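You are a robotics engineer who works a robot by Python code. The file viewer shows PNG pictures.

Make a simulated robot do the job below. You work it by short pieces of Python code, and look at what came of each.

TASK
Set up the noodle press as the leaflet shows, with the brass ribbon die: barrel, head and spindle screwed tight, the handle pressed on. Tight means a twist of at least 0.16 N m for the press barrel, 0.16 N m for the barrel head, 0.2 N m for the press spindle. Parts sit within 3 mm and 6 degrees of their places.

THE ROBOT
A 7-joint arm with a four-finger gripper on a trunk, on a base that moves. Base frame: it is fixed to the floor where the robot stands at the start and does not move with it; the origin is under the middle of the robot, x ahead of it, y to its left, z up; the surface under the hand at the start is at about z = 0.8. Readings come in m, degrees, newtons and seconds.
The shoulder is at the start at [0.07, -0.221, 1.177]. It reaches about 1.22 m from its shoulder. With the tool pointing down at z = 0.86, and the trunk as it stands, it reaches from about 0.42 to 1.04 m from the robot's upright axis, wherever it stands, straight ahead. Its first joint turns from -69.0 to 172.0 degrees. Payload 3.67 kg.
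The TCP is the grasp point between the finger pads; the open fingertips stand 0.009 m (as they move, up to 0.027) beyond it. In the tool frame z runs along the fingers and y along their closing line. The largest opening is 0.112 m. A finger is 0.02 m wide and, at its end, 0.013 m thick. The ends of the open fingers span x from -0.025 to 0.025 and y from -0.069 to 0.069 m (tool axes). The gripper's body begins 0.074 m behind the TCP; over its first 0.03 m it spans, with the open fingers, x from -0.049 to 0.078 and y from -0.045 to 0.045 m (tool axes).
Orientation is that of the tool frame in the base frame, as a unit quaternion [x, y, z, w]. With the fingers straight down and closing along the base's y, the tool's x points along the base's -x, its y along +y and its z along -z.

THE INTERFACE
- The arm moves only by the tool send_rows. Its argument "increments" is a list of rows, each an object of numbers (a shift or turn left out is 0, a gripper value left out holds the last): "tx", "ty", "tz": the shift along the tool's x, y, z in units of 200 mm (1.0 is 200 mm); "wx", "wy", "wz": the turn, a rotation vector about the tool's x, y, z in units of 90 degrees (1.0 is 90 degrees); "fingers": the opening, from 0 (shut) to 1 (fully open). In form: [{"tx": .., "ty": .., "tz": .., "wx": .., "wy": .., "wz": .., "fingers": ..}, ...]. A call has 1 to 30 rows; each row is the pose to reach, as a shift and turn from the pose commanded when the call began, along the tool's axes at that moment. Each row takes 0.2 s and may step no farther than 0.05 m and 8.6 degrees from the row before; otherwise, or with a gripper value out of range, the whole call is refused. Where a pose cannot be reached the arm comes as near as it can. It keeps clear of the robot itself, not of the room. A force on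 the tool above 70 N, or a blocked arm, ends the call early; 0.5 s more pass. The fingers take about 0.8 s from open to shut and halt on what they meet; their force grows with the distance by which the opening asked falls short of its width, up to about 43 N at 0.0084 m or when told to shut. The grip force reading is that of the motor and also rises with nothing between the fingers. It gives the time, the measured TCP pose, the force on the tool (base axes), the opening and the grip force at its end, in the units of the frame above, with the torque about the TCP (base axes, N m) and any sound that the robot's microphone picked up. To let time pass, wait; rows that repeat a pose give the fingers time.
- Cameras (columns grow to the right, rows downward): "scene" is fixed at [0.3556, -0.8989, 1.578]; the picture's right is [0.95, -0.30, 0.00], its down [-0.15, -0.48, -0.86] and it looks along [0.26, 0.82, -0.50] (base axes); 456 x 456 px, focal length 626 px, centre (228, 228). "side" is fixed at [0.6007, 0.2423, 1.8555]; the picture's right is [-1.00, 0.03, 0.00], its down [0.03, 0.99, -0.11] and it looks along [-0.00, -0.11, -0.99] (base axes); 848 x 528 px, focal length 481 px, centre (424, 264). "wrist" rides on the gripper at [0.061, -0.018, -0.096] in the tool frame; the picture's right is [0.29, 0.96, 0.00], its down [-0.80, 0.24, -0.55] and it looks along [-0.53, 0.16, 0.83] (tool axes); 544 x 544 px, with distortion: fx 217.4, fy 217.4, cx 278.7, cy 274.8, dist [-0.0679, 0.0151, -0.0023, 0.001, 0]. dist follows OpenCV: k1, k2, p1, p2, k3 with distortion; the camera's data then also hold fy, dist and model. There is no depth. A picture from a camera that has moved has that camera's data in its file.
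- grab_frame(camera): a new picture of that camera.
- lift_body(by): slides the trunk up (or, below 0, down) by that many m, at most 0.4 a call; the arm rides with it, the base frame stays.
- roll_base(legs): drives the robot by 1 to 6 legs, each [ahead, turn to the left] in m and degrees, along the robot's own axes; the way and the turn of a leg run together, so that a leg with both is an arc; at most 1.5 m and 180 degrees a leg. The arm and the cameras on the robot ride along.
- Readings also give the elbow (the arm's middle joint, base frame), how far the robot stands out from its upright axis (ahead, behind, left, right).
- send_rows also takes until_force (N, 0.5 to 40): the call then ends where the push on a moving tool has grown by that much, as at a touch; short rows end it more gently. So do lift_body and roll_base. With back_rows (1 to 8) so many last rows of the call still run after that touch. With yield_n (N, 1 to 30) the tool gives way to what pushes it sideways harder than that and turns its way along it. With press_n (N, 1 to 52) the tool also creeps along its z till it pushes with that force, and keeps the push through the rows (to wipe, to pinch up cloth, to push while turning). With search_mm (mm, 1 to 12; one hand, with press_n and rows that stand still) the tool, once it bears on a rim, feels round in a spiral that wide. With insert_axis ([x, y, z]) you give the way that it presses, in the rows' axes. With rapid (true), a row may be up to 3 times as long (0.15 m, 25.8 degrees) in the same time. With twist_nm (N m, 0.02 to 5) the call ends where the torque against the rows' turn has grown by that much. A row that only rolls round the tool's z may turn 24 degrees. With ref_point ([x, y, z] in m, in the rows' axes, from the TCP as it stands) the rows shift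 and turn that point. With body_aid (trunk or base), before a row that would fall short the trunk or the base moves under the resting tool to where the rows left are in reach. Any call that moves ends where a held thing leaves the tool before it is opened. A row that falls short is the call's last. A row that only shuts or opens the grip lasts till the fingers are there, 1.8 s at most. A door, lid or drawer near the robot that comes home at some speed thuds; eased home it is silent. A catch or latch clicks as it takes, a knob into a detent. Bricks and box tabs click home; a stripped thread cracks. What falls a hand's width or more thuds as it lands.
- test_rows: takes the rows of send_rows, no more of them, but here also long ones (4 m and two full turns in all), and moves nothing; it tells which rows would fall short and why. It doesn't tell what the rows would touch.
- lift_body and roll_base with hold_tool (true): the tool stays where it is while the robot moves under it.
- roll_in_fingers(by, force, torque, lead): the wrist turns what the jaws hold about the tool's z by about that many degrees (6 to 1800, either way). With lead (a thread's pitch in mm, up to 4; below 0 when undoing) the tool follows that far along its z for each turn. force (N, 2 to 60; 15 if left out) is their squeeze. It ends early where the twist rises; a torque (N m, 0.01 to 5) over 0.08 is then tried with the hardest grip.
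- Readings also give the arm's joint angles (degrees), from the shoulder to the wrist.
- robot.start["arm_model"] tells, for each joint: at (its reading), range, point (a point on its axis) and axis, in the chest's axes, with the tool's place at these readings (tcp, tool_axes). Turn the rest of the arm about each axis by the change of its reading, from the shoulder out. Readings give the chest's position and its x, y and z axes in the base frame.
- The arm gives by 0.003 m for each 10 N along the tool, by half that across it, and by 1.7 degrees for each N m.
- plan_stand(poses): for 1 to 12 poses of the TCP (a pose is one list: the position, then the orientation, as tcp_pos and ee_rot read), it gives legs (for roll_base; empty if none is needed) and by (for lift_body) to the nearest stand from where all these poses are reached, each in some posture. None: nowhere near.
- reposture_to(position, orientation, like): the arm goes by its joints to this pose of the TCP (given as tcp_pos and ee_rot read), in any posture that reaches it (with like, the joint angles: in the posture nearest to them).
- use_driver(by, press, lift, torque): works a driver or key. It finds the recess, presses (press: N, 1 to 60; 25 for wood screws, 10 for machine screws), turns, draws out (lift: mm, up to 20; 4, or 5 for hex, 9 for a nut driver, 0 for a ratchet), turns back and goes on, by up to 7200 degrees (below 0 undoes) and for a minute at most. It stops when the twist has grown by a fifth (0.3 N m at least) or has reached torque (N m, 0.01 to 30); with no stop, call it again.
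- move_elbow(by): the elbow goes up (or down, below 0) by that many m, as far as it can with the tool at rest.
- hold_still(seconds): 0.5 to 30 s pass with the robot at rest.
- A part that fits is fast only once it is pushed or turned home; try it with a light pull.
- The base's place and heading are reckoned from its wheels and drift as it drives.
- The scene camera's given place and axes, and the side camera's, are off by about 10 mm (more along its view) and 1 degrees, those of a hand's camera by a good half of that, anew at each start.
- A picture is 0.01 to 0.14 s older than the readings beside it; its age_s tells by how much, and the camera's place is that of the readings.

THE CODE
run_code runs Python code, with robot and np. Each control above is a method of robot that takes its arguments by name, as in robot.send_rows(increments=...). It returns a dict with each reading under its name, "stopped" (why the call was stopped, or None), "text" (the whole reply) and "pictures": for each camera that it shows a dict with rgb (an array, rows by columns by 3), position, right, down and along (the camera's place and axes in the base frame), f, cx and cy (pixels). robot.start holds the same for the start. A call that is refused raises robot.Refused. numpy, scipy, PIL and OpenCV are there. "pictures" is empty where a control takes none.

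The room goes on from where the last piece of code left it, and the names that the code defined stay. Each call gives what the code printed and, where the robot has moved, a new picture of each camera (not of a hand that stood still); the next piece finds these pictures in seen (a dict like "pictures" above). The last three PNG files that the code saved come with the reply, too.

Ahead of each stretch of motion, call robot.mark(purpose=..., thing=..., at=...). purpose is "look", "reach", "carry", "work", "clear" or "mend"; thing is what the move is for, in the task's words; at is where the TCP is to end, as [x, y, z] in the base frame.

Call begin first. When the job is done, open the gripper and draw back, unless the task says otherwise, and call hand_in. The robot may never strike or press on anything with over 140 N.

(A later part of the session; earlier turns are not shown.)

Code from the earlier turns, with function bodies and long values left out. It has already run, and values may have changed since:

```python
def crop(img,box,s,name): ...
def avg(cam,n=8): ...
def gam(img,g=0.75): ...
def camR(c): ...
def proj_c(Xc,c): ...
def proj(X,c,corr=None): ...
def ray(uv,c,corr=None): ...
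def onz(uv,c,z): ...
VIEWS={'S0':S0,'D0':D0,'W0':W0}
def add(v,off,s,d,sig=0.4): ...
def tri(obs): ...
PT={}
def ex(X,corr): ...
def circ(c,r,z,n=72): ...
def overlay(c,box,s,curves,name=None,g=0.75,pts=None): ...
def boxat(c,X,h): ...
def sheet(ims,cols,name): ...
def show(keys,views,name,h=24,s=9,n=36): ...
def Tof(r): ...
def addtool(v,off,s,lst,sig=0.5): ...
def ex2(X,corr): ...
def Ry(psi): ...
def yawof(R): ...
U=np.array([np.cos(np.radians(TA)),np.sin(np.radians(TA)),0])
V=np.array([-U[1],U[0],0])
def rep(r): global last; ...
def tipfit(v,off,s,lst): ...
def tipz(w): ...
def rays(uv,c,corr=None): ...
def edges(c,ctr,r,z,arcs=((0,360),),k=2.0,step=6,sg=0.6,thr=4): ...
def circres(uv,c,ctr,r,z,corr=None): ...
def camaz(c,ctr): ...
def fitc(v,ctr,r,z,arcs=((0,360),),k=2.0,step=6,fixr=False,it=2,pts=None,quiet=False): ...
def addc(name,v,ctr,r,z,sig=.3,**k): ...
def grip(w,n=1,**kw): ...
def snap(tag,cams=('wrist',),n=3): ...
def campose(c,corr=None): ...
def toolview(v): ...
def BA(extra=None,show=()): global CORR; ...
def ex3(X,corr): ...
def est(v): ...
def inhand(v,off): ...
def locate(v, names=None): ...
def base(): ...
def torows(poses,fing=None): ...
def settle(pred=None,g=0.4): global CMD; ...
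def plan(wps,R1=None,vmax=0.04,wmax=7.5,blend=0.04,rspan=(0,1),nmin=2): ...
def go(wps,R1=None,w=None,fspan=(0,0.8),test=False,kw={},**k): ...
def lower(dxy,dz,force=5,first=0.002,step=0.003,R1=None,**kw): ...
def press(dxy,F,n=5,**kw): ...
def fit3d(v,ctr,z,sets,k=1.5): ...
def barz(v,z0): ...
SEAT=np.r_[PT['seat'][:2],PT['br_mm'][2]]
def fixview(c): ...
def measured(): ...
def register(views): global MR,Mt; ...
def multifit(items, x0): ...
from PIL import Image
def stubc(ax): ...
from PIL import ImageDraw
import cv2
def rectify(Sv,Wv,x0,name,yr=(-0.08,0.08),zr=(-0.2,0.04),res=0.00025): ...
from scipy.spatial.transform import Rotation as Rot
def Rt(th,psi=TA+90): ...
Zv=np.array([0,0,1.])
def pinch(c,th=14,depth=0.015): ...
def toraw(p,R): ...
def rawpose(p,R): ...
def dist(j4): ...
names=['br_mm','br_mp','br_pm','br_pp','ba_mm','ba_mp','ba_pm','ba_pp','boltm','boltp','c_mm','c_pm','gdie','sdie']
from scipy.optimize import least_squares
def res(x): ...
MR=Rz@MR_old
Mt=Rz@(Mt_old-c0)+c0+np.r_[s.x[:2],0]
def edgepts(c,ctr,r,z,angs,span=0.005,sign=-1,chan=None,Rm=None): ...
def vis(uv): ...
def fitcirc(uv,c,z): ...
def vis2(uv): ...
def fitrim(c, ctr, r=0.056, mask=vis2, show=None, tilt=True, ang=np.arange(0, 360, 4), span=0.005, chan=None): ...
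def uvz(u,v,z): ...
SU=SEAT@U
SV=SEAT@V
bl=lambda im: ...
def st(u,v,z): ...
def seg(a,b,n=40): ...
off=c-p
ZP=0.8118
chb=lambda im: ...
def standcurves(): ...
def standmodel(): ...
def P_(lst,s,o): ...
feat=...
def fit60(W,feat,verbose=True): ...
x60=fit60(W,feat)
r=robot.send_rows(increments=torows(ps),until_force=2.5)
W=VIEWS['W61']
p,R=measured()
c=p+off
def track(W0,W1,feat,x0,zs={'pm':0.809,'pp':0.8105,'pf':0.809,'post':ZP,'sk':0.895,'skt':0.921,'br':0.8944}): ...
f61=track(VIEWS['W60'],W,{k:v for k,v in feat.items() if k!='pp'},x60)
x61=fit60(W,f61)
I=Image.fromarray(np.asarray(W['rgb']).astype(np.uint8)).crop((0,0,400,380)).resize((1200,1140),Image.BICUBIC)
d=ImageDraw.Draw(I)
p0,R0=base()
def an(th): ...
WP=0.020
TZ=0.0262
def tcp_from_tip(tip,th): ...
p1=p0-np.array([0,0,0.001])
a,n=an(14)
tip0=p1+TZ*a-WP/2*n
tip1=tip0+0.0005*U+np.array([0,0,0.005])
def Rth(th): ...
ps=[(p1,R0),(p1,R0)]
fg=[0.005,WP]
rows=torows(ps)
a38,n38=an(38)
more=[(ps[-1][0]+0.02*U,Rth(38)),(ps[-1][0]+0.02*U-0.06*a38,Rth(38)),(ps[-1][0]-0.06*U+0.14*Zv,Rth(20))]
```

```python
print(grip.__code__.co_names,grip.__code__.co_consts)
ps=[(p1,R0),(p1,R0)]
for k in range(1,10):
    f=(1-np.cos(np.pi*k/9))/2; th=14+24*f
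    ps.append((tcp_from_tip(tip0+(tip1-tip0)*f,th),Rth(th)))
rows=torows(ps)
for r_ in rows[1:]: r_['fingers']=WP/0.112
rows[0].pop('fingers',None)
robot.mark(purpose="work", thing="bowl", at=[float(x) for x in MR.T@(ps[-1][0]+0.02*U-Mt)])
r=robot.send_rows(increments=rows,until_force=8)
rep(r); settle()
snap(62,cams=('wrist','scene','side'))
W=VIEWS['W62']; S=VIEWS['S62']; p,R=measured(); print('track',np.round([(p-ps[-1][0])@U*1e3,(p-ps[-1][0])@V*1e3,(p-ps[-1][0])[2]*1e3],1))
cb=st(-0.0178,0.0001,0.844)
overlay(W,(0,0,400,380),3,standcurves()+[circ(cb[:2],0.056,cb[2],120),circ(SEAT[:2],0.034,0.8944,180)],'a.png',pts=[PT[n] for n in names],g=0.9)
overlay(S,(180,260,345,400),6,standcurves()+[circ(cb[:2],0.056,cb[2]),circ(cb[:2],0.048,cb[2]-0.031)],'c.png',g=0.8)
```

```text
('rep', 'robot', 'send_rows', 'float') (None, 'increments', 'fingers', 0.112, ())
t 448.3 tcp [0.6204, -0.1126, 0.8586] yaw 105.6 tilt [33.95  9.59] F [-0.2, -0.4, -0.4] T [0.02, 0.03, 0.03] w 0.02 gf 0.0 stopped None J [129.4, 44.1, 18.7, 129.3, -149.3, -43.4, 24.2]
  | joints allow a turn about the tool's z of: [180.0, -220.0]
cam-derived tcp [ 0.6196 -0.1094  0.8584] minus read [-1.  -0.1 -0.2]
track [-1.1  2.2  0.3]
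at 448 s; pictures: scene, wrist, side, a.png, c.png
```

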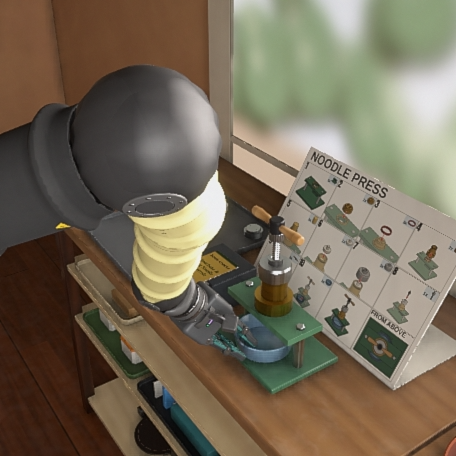

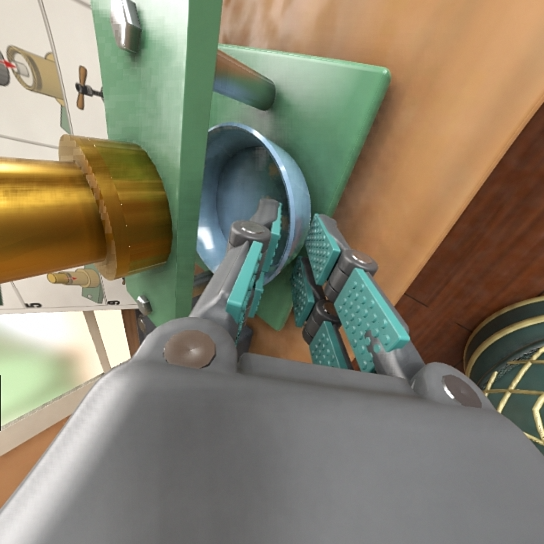

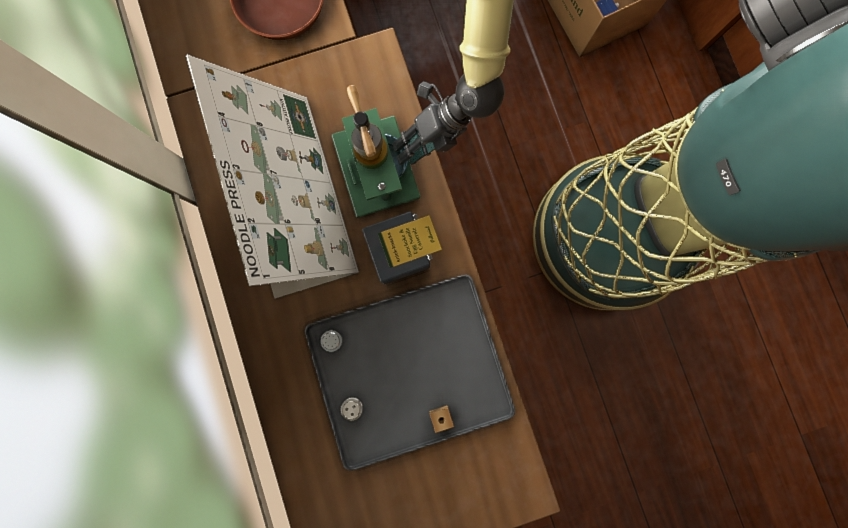

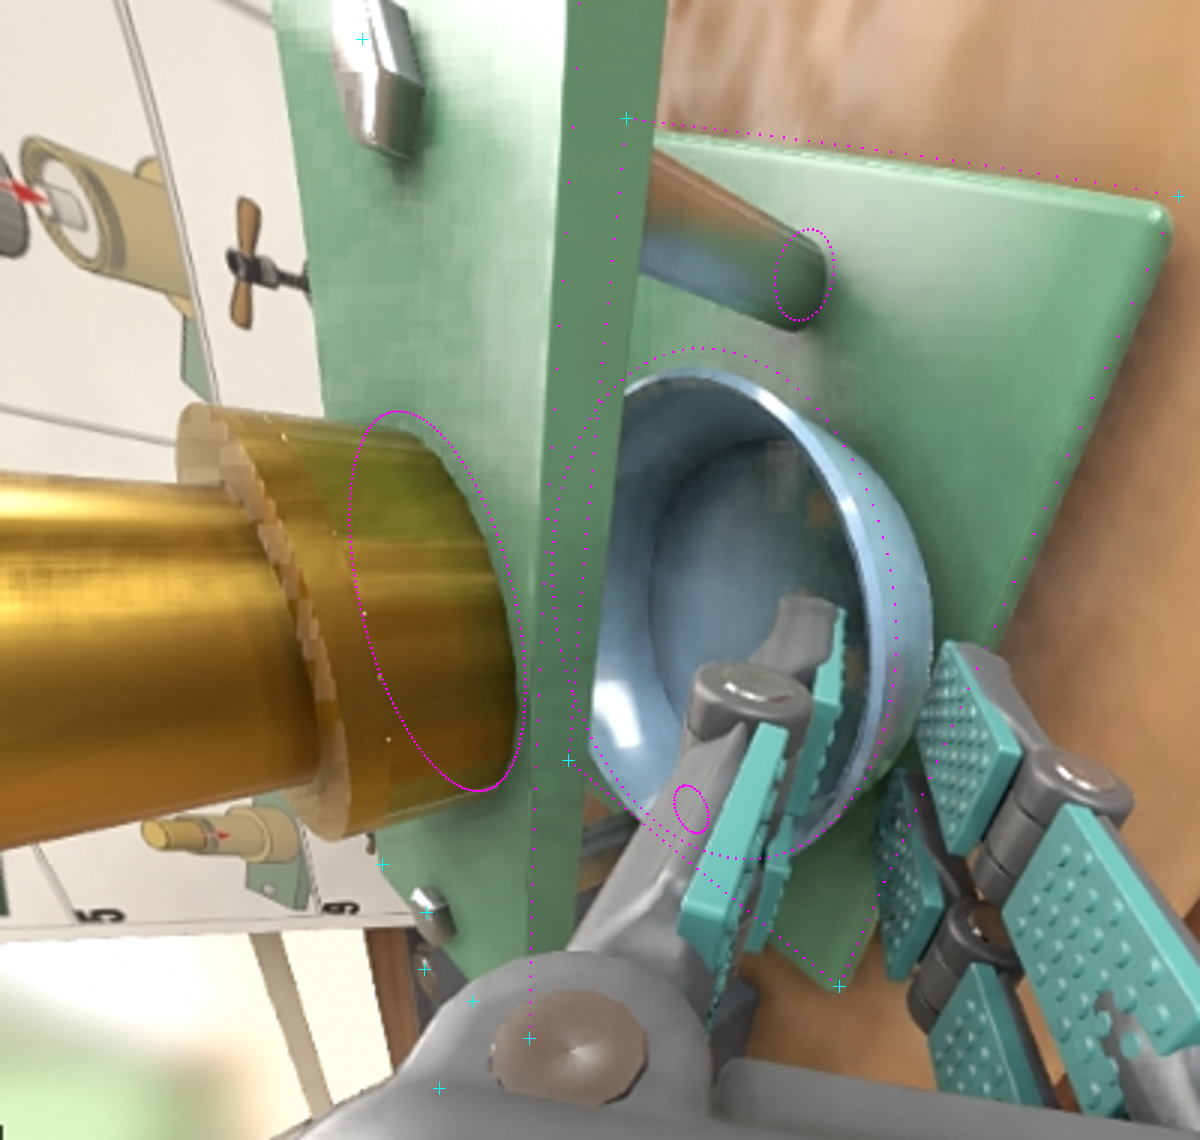

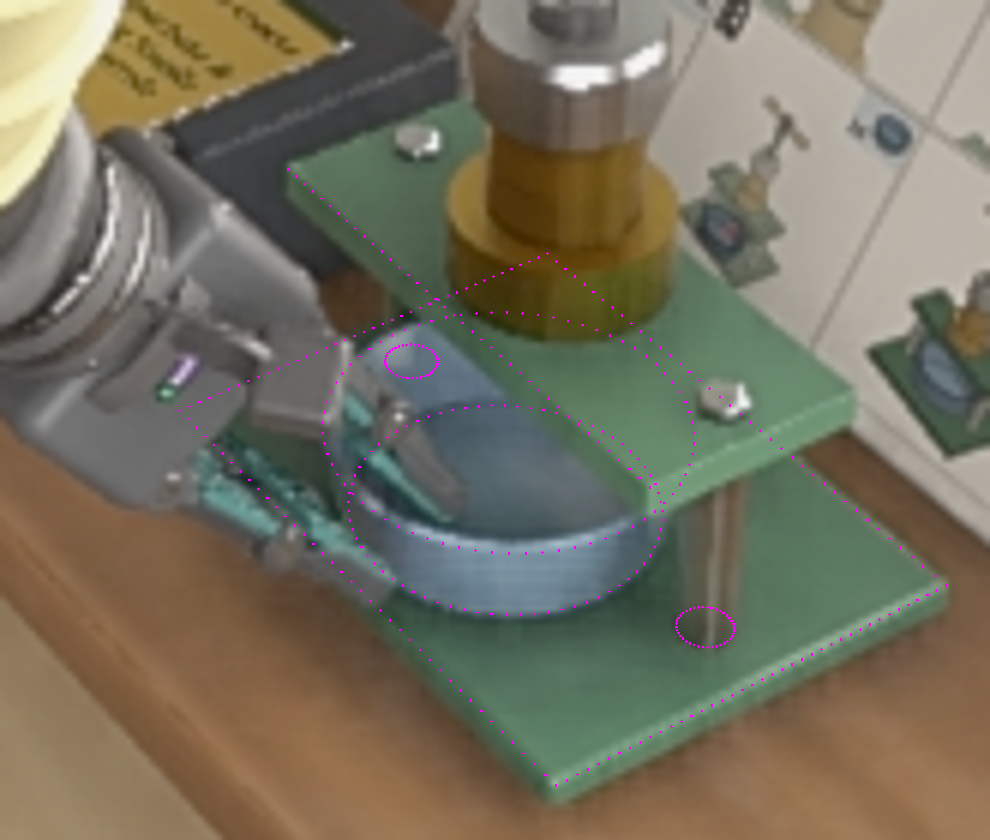

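```python
def gcrop(c,box,s,name,g=0.85):
    im=(255*(np.asarray(c['rgb'])/255.)**g).astype(np.uint8)
    I=Image.fromarray(im).crop(box).resize(((box[2]-box[0])*s,(box[3]-box[1])*s),Image.BICUBIC); d=ImageDraw.Draw(I)
    for x in range(0,I.size[0],100): d.line([x,0,x,6],fill=(255,0,0)); d.text((x+2,6),str(x),fill=(255,0,0))
    for y in range(0,I.size[1],100): d.line([0,y,6,y],fill=(255,0,0)); d.text((8,y),str(y),fill=(255,0,0))
    I.save(name)
gcrop(W,(200,30,400,230),5,'a.png')
gcrop(W,(40,110,220,310),5,'b.png')
gcrop(W,(180,200,330,345),6,'c.png',0.7)
```

```text
at 448 s; pictures: a.png, b.png, c.png
```

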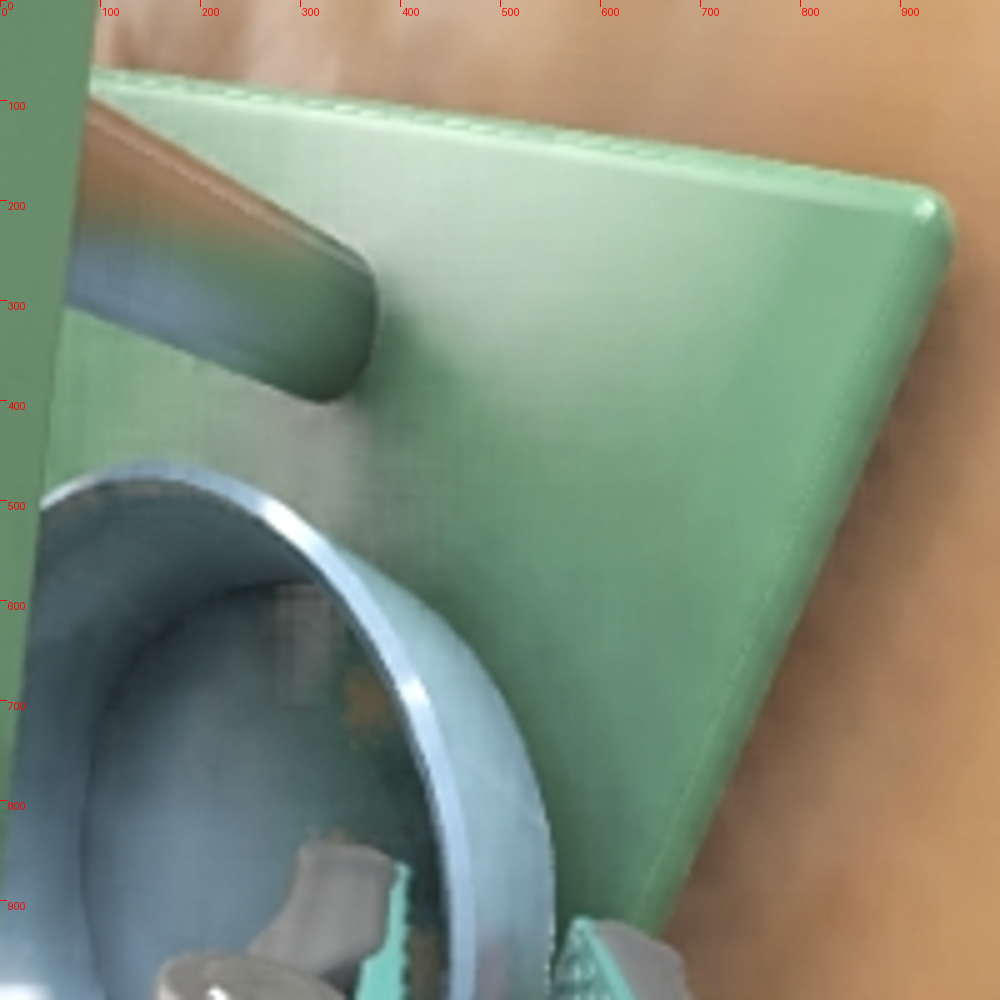

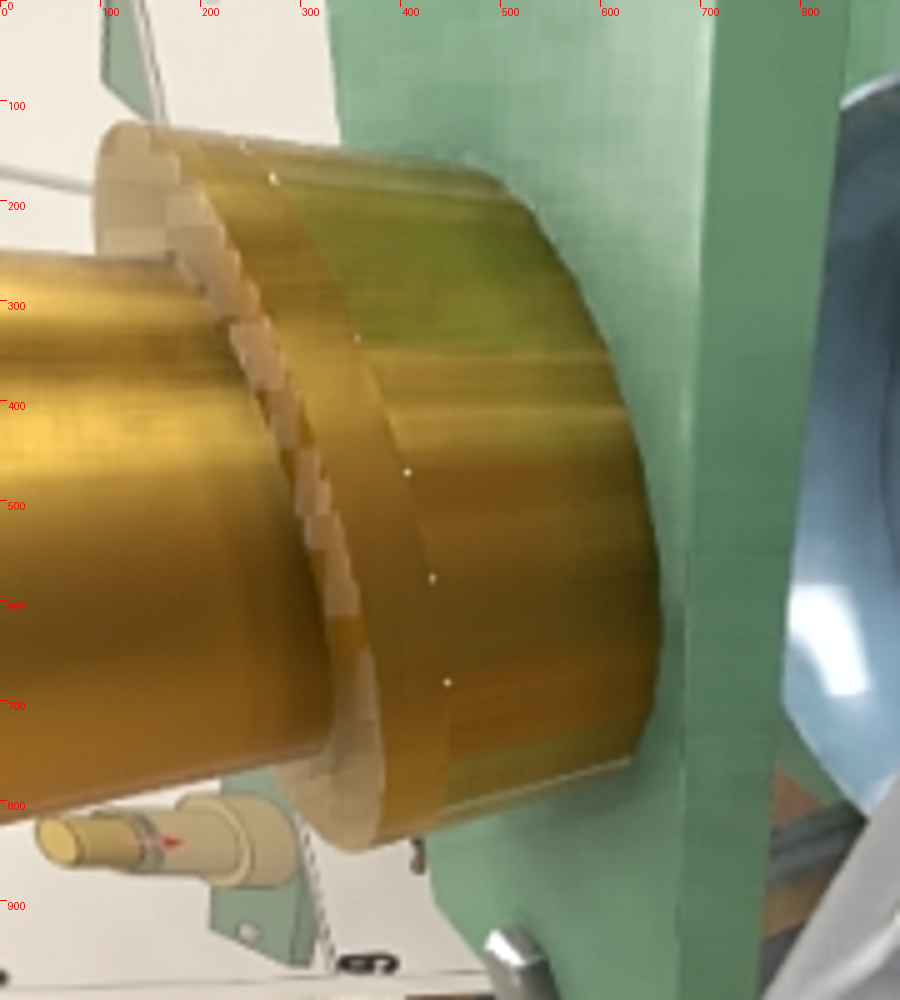

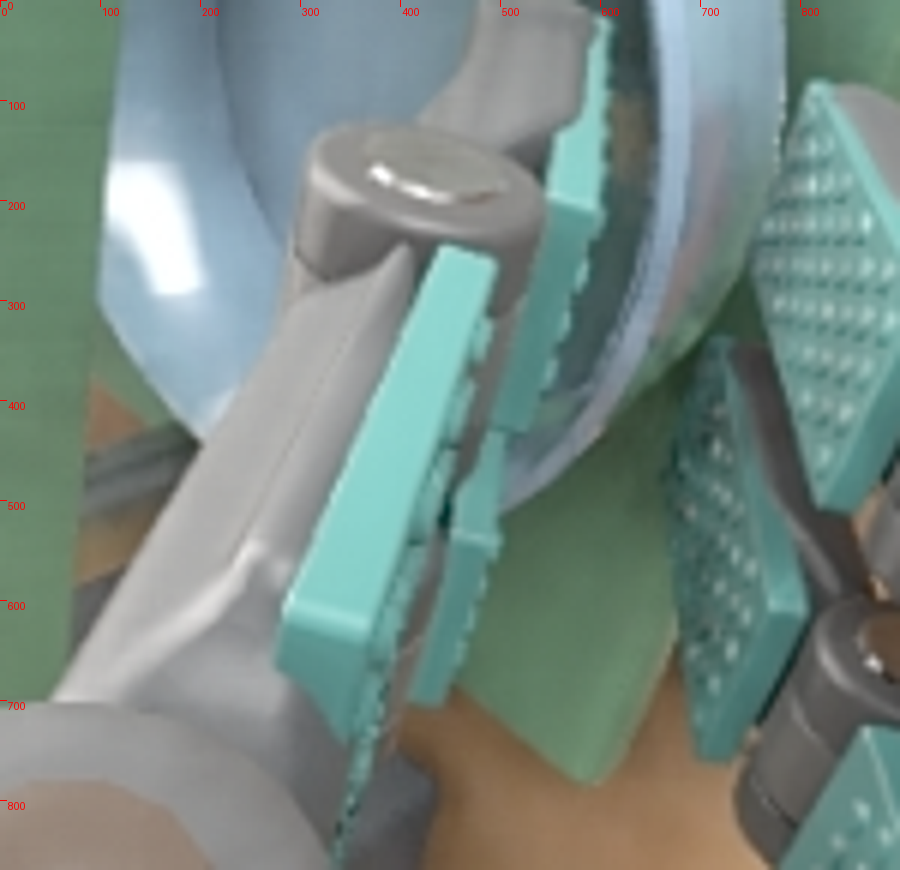

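```python
A=lambda l:P_(l,5,(200,30)); B=lambda l:P_(l,5,(40,110)); C=lambda l:P_(l,6,(180,200))
F62={'pm':A([(100,67),(300,94),(500,124),(700,154),(900,182)]),
'pf':np.r_[A([(950,270),(860,480),(770,680),(670,920)]),C([(675,640),(615,765)])],
'pp':C([(460,690),(570,780)]),
'post':A([(360,262),(377,295),(374,340),(357,385),(325,404)]),
'sk':B([(500,177),(540,222),(580,290),(612,365),(640,460),(660,570),(662,660),(640,750)]),
'skt':B([(150,125),(200,185),(255,290),(305,420),(350,570),(378,700),(385,780),(365,848),(95,200),(105,140),(300,800)]),
'br':B([(712,20),(698,350),(685,700),(678,980)]),
'rim':np.r_[A([(45,497),(100,470),(150,460),(210,469),(270,496),(330,543),(385,612),(425,690),(455,780),(472,870),(476,960)]),C([(105,310),(150,380),(195,437),(510,510),(570,463),(605,420),(660,320),(685,220),(690,120)])],
'foot':A([(420,600),(480,665),(525,750),(550,840),(554,920)]),
'floor':A([(300,581),(240,585),(170,615),(110,685),(85,770),(80,860),(100,960)])}
def curvedist(c,P,uvs):
    q=proj(P,c); o=[]
    for u in uvs:
        d=((q-u)**2).sum(1); i=int(np.clip(np.argmin(d),1,len(q)-2)); t=q[i+1]-q[i-1]; t/=np.linalg.norm(t); o.append((u-q[i])@np.array([-t[1],t[0]]))
    return o
def fitall(c,F,b0,verbose=True):
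    cam=np.array(c['position'])
    def res(x):
        Rr=Rot.from_rotvec(x[3:6]).as_matrix()
        T=lambda P:(P-cam-(x[0]*U+x[1]*V+x[2]*Zv))@Rr+cam
        e=x[6]; zp=0.8125+x[7]; bc_=st(b0[0]+x[8],b0[1]+x[9],0)[:2]
        M={'pm':seg(st(-0.09,-0.0997-e,zp-0.003),st(0.09,-0.0997-e,zp-0.003),300),
           'pp':seg(st(-0.09,0.099+e,zp-0.001),st(0.09,0.099+e,zp-0.001),300),
           'pf':seg(st(-0.0745-e,-0.11,0.803+x[10]),st(-0.0745-e,0.11,0.803+x[10]),300),
           'post':circ(st(0,-0.075,0)[:2],0.0085,zp,360),'postp':circ(st(0,0.075,0)[:2],0.0085,zp,360),
           'sk':circ(SEAT[:2],0.034+x[11],0.895,720),'skt':circ(SEAT[:2],0.034+x[11],0.921+x[12],720),
           'br':seg(st(-0.038,-0.1,0.8944),st(-0.038,0.1,0.8944),300),
           'rim':circ(bc_,0.056,zp+0.031+x[13],720),'foot':circ(bc_,0.048+x[14],zp+0.001,720),'floor':circ(bc_,0.0457+x[15],zp+0.0055+x[16],720)}
        r=[]
        for k in F: r+=curvedist(c,T(M[k]),F[k])
        pri=[x[0]/0.003,x[1]/0.003,x[2]/0.002]+list(x[3:6]/np.radians(0.3))+[x[6]/0.001,x[7]/0.001,x[10]/0.003,x[11]/0.0007,x[12]/0.001,x[13]/0.0008,x[14]/0.002,x[15]/0.001,x[16]/0.0015]
        return np.r_[np.array(r)/0.6,pri]
    s=least_squares(res,np.zeros(17),x_scale=1e-3,loss='soft_l1',f_scale=2.0)
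    x=s.x; cov=np.linalg.pinv(s.jac.T@s.jac)
    n=sum(len(v) for v in F.values())
    if verbose:
        print('hand off',np.round(x[:3]*1e3,2),np.round(np.degrees(x[3:6]),2),'model',np.round(x[[6,7,10,11,12,13,14,15,16]]*1e3,1))
        print('BOWL u,v mm',np.round((np.array(b0)+x[8:10])*1e3,2),'+-',np.round(np.sqrt(np.diag(cov))[8:10]*1e3,2),'rms px',round(np.std(s.fun[:n])*0.6,2))
    return x
x62=fitall(W,F62,(-0.0178,0))
p,R=measured()
tip=p+TZ*R[:,2]+WP/2*R[:,1]; print('outer tip u,v,z',(tip@U-SU+x62[0])*1e3,(tip@V-SV+x62[1])*1e3,tip[2]+x62[2], 'closing dir yaw vs U',np.degrees(np.arctan2(-R[:,1]@V,-R[:,1]@U)),'x axis z',R[2,0])
```

```text
hand off [-1.77 -3.06 -0.95] [ 0.19 -0.34  0.02] model [-0.  -0.5 -1.4  0.3 -0.1  1.   1.   0.6  0.9]
BOWL u,v mm [-18.11   0.51] +- [0.46 0.22] rms px 0.45
outer tip u,v,z -75.36107597033494 0.6340389884718226 0.8306353948706506 closing dir yaw vs U 0.10947729024229051 x axis z -0.0009396546416870926
at 448 s; pictures: none, as the robot has not moved
```

```python
p0,R0=base()
d=0.0228
ps=[(p0+U*d*f-V*0.0003*f,R0) for f in (0.18,0.4,0.62,0.8,0.93,1.0)]
r=robot.send_rows(increments=torows(ps),until_force=5)
rep(r); settle()
snap(63,cams=('wrist','scene','side'))
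W=VIEWS['W63']; p,R=measured(); print('moved',np.round([(p-p0)@U*1e3,(p-p0)@V*1e3,(p-p0)[2]*1e3],1))
gcrop(W,(200,30,400,230),5,'a.png')
gcrop(W,(40,110,240,330),4,'b.png')
gcrop(W,(180,200,330,345),6,'c.png',0.7)
```

```text
t 449.8 tcp [0.6432, -0.1079, 0.8572] yaw 105.6 tilt [33.95  9.59] F [-0.2, 0.1, -0.2] T [0.04, 0.01, -0.02] w 0.02 gf 0.0 stopped None J [128.8, 42.7, 19.2, 126.3, -147.7, -41.2, 23.4]
  | joints allow a turn about the tool's z of: [180.0, -220.0]
cam-derived tcp [ 0.6427 -0.1044  0.8581] minus read [-0.6 -0.1  0.9]
moved [23.6 -1.7 -0.2]
at 450 s; pictures: scene, wrist, side, a.png, b.png, c.png
```

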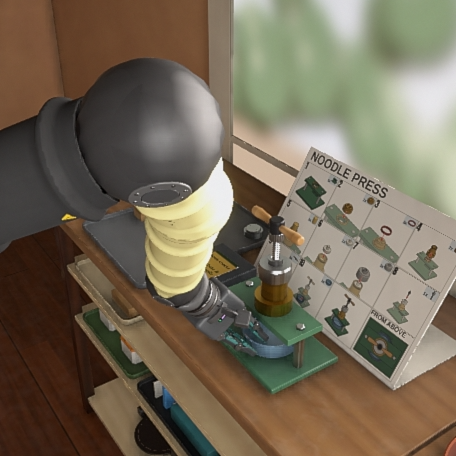

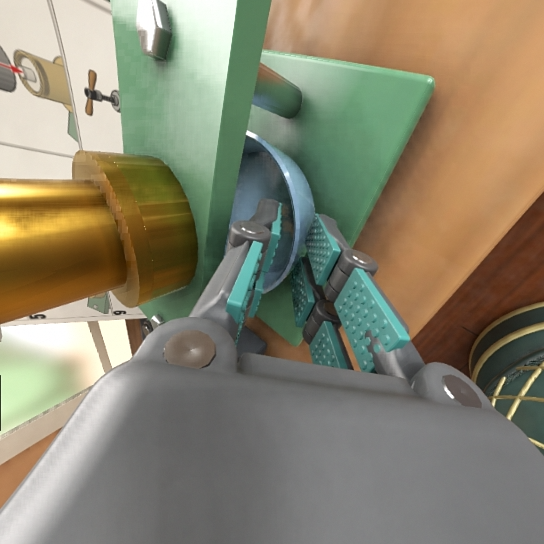

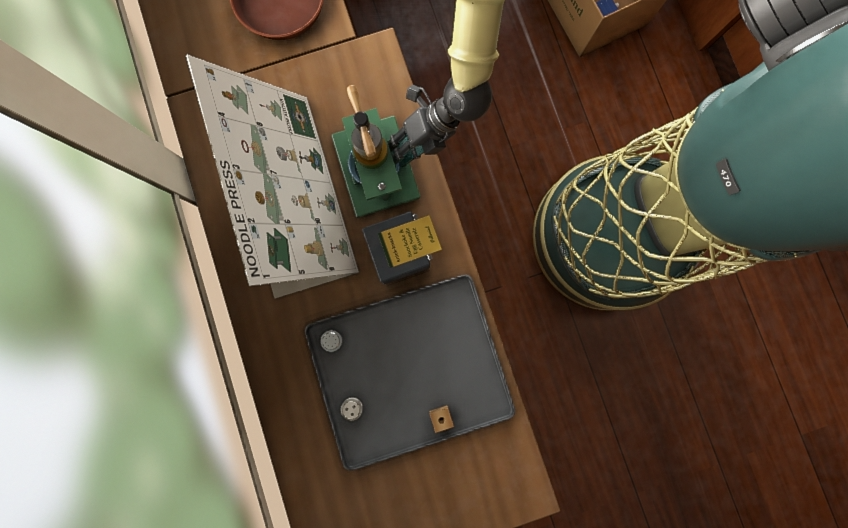

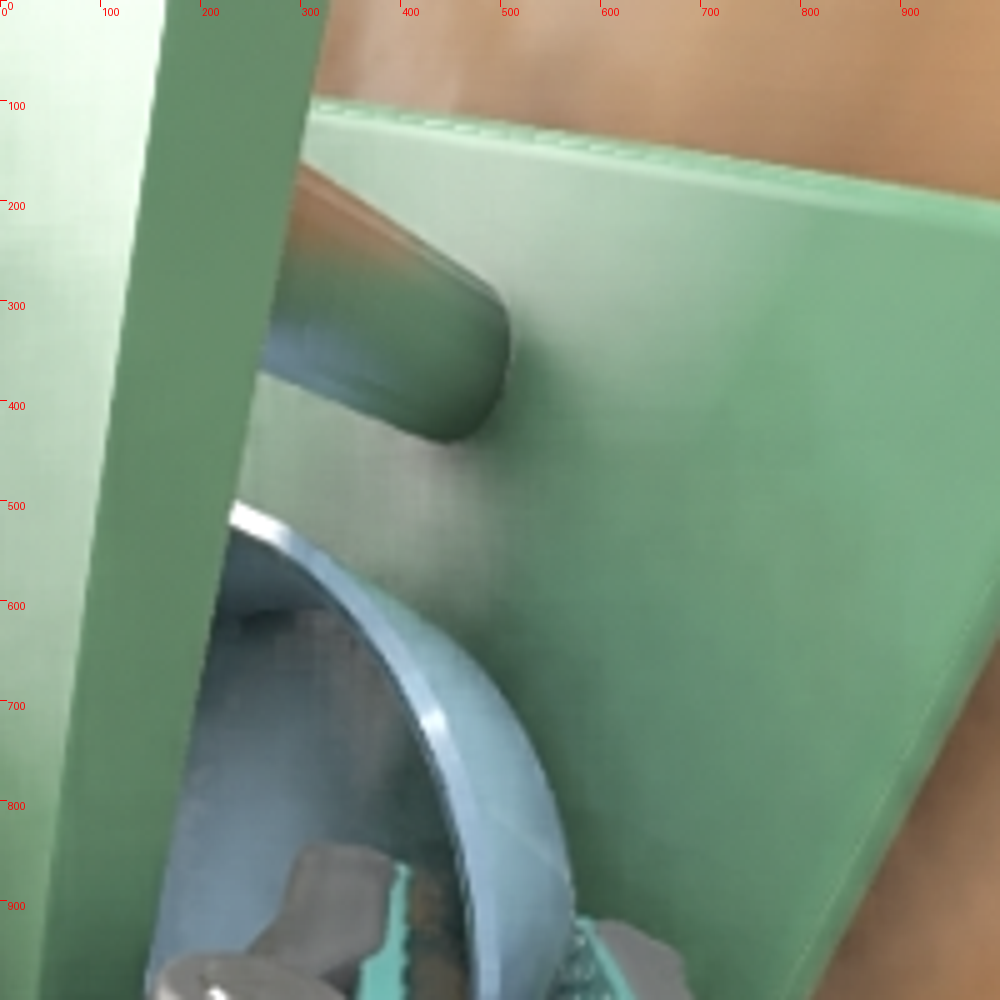

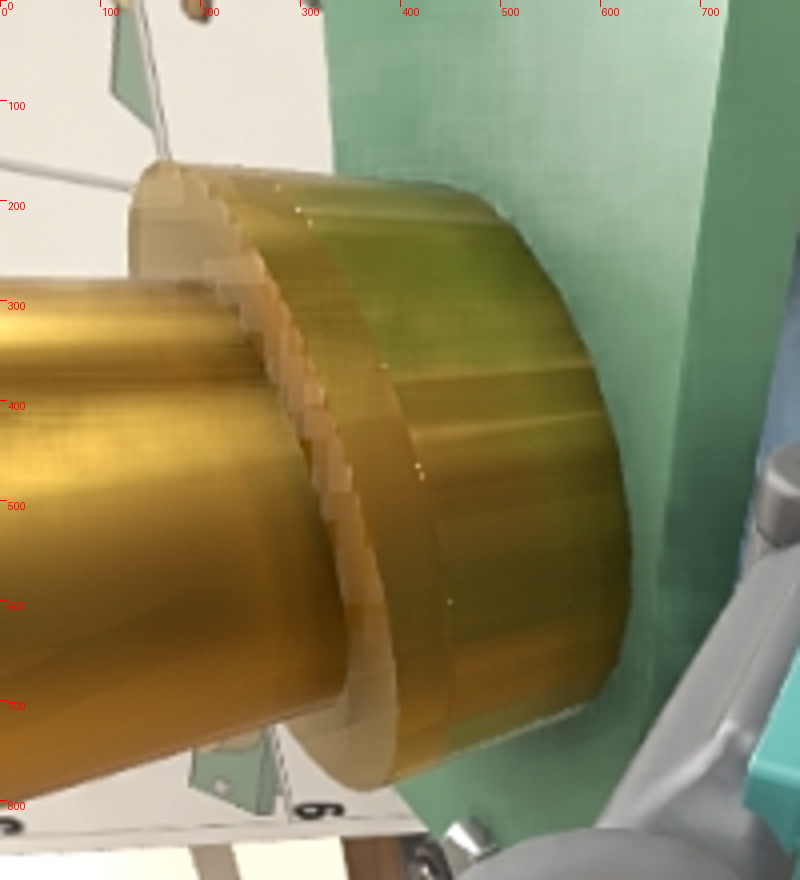

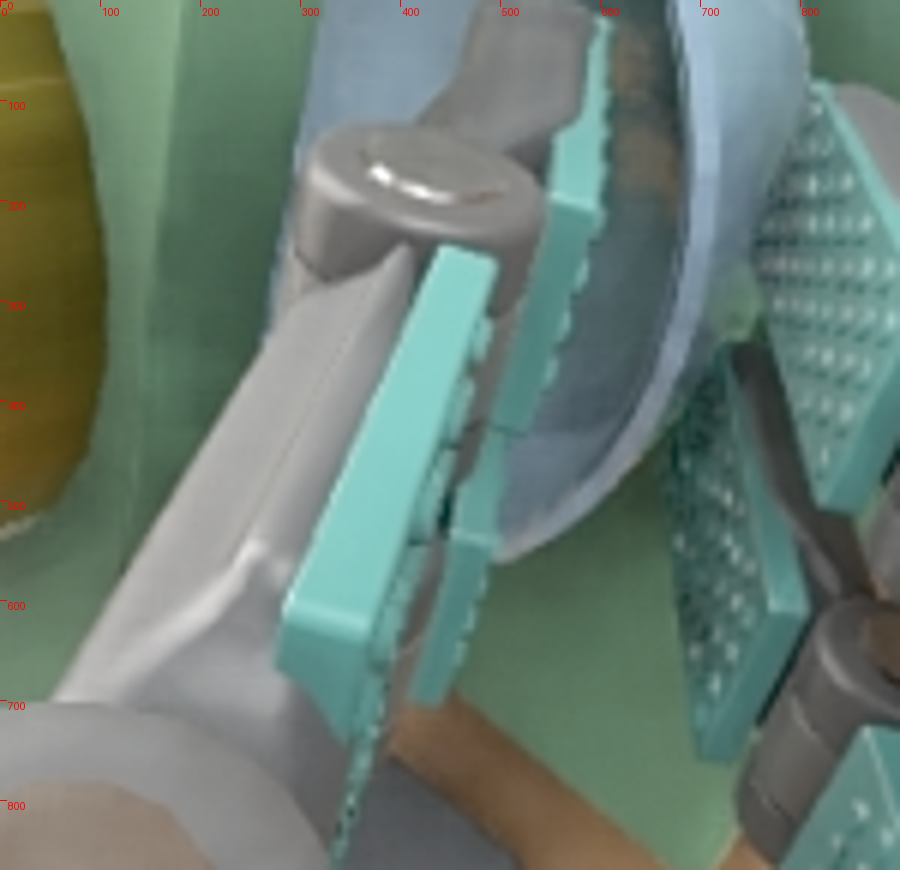

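```python
B4=lambda l:P_(l,4,(40,110))
F63={'pm':A([(320,95),(500,119),(700,151),(850,176),(990,200)]),
'pf':np.r_[A([(995,650),(910,820),(820,990)]),C([(735,845)])],
'pp':C([(455,690),(560,778),(660,862)]),
'post':A([(495,292),(510,330),(507,375),(487,418),(450,443)]),
'sk':B4([(470,192),(510,222),(555,285),(590,360),(615,440),(631,540),(630,610),(618,665),(595,698)]),
'skt':B4([(185,168),(235,220),(290,315),(340,440),(380,570),(398,680),(397,750),(375,789),(128,240),(140,180),(310,755)]),
'br':np.r_[B4([(728,10),(695,270),(665,540)]),A([(163,10),(115,380)])],
'rim':np.r_[A([(238,498),(290,528),(345,578),(400,645),(445,720),(480,820),(497,910),(500,980)]),C([(505,562),(570,525),(640,458),(690,360),(715,250),(718,140)])],
'foot':A([(440,628),(500,692),(545,775),(570,860)]),
'floor':A([(310,609),(260,612)])}
x63=fitall(W,F63,(0,0))
p,R=measured()
tip=p+TZ*R[:,2]+WP/2*R[:,1]; print('outer tip u,v,z',(tip@U-SU+x63[0])*1e3,(tip@V-SV+x63[1])*1e3,tip[2]+x63[2])
cb=st(x63[8],x63[9],0.844)
S=VIEWS['S63']; D=VIEWS['D63']
overlay(S,(210,290,345,400),7,standcurves()+[circ(cb[:2],0.056,cb[2]),circ(cb[:2],0.049,cb[2]-0.031)],'b.png',g=0.8)
overlay(D,(325,110,425,225),9,standcurves()+[circ(cb[:2],0.056,cb[2])],'c.png',g=0.7)
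```

```text
hand off [-2.5  -1.65 -1.37] [ 0.24 -0.22 -0.06] model [ 0.1 -0.7 -3.6  0.2 -0.3  0.8  1.3  0.4  0. ]
BOWL u,v mm [-0.07  2.75] +- [0.41 0.29] rms px 0.35
outer tip u,v,z -52.52319498423263 0.335711824045682 0.8299635548225047
at 450 s; pictures: b.png, c.png
```

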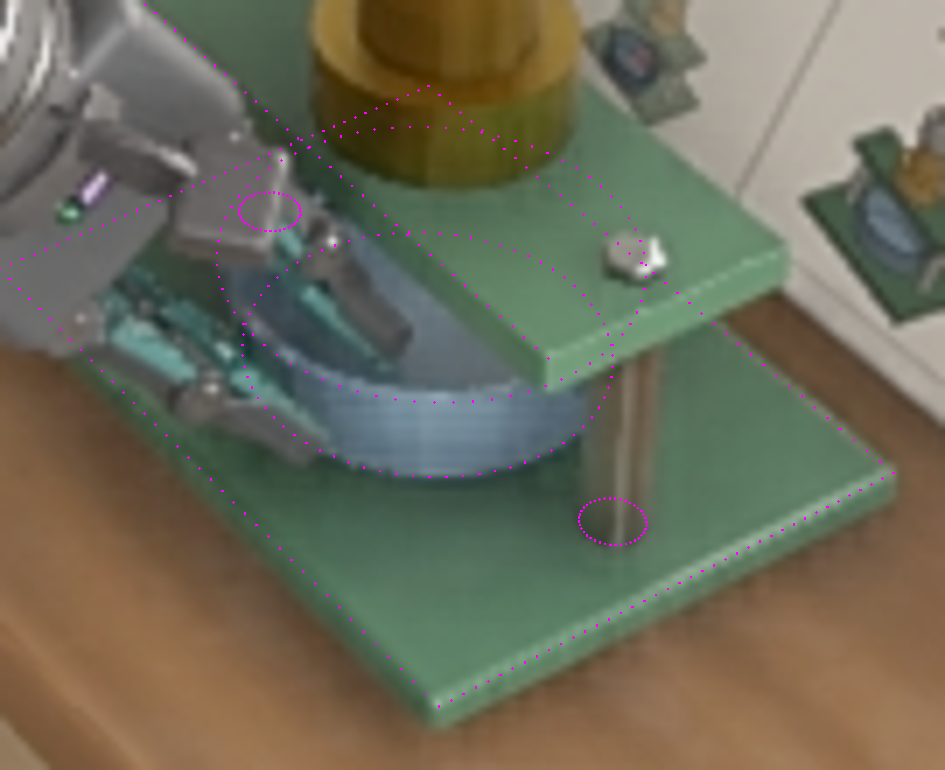

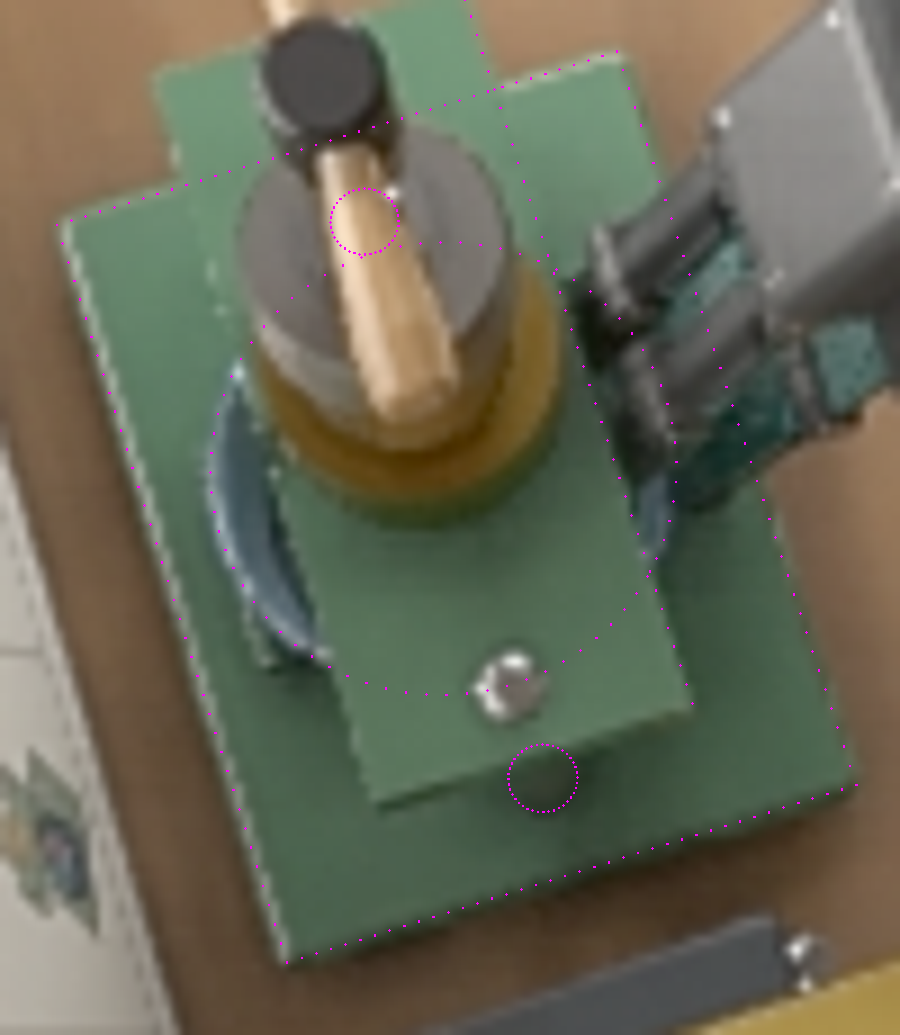

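```python
p0,R0=base()
robot.mark(purpose="mend", thing="bowl", at=[float(x) for x in MR.T@(p0-0.001*U-0.007*V-0.003*Zv-Mt)])
ps=[(p0-0.0008*U-0.002*Zv,R0),(p0-0.001*U-0.003*Zv-0.0015*V,R0),(p0-0.001*U-0.003*Zv-0.004*V,R0),(p0-0.001*U-0.003*Zv-0.006*V,R0),(p0-0.001*U-0.003*Zv-0.007*V,R0)]
r=robot.send_rows(increments=torows(ps),until_force=5)
rep(r); settle()
snap(64,cams=('wrist','scene','side'))
W=VIEWS['W64']; p,R=measured(); print('moved',np.round([(p-p0)@U*1e3,(p-p0)@V*1e3,(p-p0)[2]*1e3],1))
gcrop(W,(200,30,400,230),5,'a.png')
gcrop(W,(40,110,240,330),4,'b.png')
gcrop(W,(180,200,330,345),6,'c.png',0.7)
```

```text
t 451.8 tcp [0.6453, -0.1137, 0.8571] yaw 105.7 tilt [33.96  9.62] F [-0.2, -0.4, 0.6] T [-0.01, 0.04, 0.05] w 0.02 gf 0.4 stopped None J [128.9, 43.4, 18.7, 126.1, -148.3, -40.8, 23.0]
  | joints allow a turn about the tool's z of: [180.0, -220.0]
cam-derived tcp [ 0.6457 -0.1099  0.8544] minus read [ 0.2  0.1 -2.7]
moved [ 1.3 -6.2 -3.7]
at 452 s; pictures: scene, wrist, side, a.png, b.png, c.png
```

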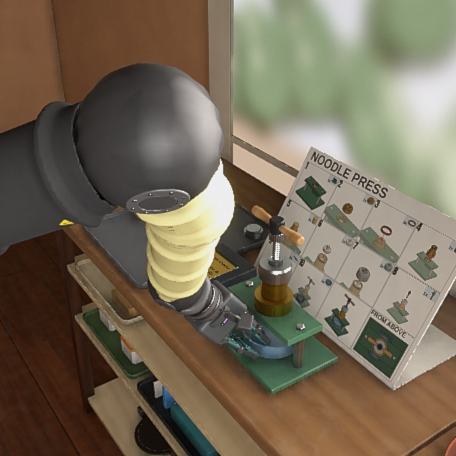

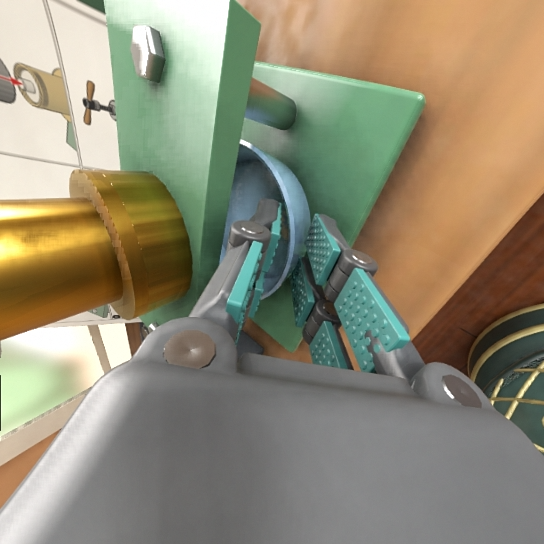

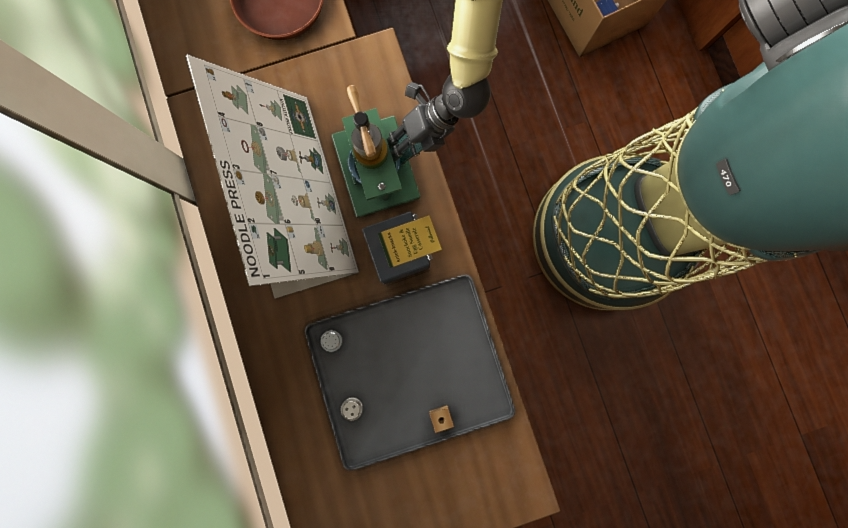

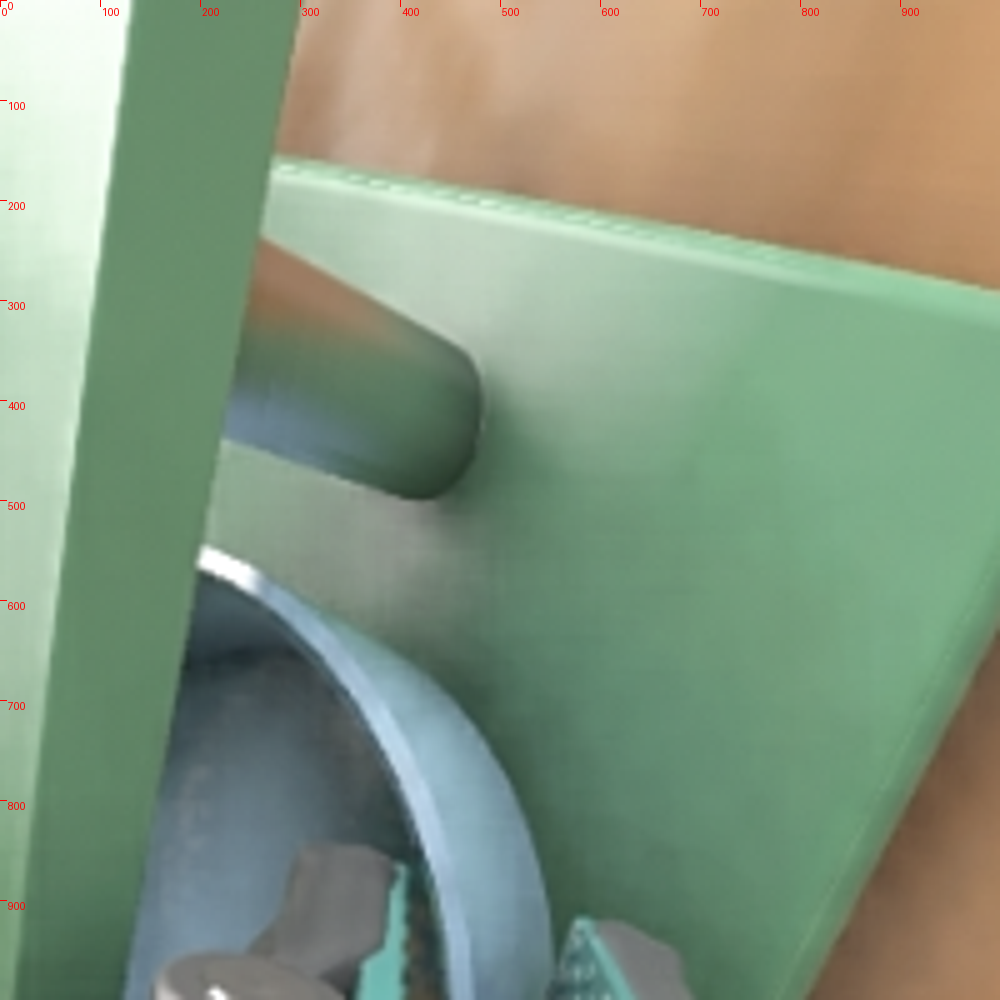

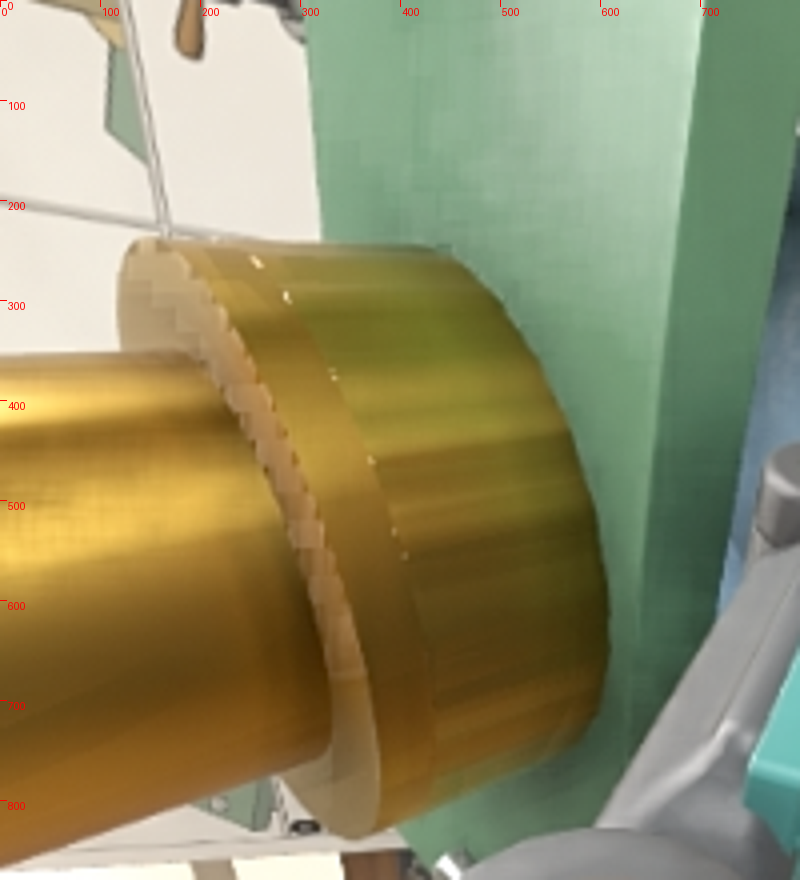

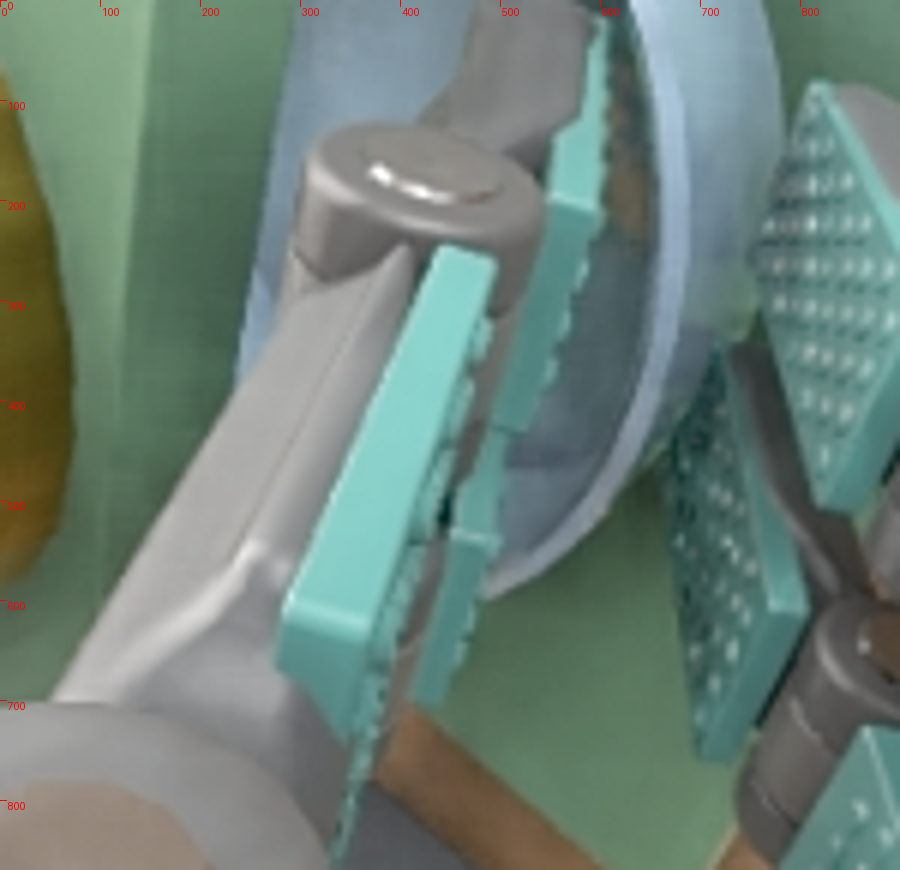

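```python
F64={'pm':A([(280,154),(500,194),(700,231),(850,261),(990,290)]),
'pf':np.r_[A([(995,630),(905,815),(815,990)]),C([(730,845)])],
'pp':C([(415,708),(510,785),(600,862)]),
'post':A([(465,352),(482,388),(480,435),(460,478),(422,501)]),
'sk':B4([(450,253),(490,285),(535,350),(570,425),(595,505),(609,600),(607,680),(597,720),(575,748)]),
'skt':B4([(170,243),(215,292),(272,395),(320,520),(355,630),(378,735),(380,795),(358,838),(117,310),(127,252),(298,805)]),
'br':np.r_[B4([(700,10),(672,270),(645,540)]),A([(130,10),(85,380)])],
'rim':np.r_[A([(207,542),(260,570),(320,620),(375,688),(420,770),(452,860),(470,950)]),C([(495,598),(550,570),(610,510),(655,425),(682,320),(690,220),(682,110)])],
'foot':A([(420,672),(478,737),(520,810),(545,890)]),
'floor':A([(285,650),(235,653)])}
x64=fitall(W,F64,(0,0))
p,R=measured()
tip=p+TZ*R[:,2]+WP/2*R[:,1]; print('outer tip u,v,z',(tip@U-SU+x64[0])*1e3,(tip@V-SV+x64[1])*1e3,tip[2]+x64[2])
cb=st(x64[8],x64[9],0.844)
S=VIEWS['S64']; D=VIEWS['D64']
overlay(D,(325,110,425,225),9,standcurves()+[circ(cb[:2],0.056,cb[2])],'c.png',g=0.7)
print(np.round((base()[0]-p)@np.c_[U,V,Zv]*1e3,1))
```

```text
hand off [-4.27 -2.13 -0.02] [ 0.19 -0.44 -0.15] model [-0.  -0.7 -2.4  0.4 -0.2  1.2  0.6 -0.1  0.2]
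BOWL u,v mm [-0.46  0.75] +- [0.43 0.3 ] rms px 0.37
outer tip u,v,z -52.98517474860675 -6.34209213817447 0.8275809591405542
[0. 0. 0.]
at 452 s; pictures: c.png
```

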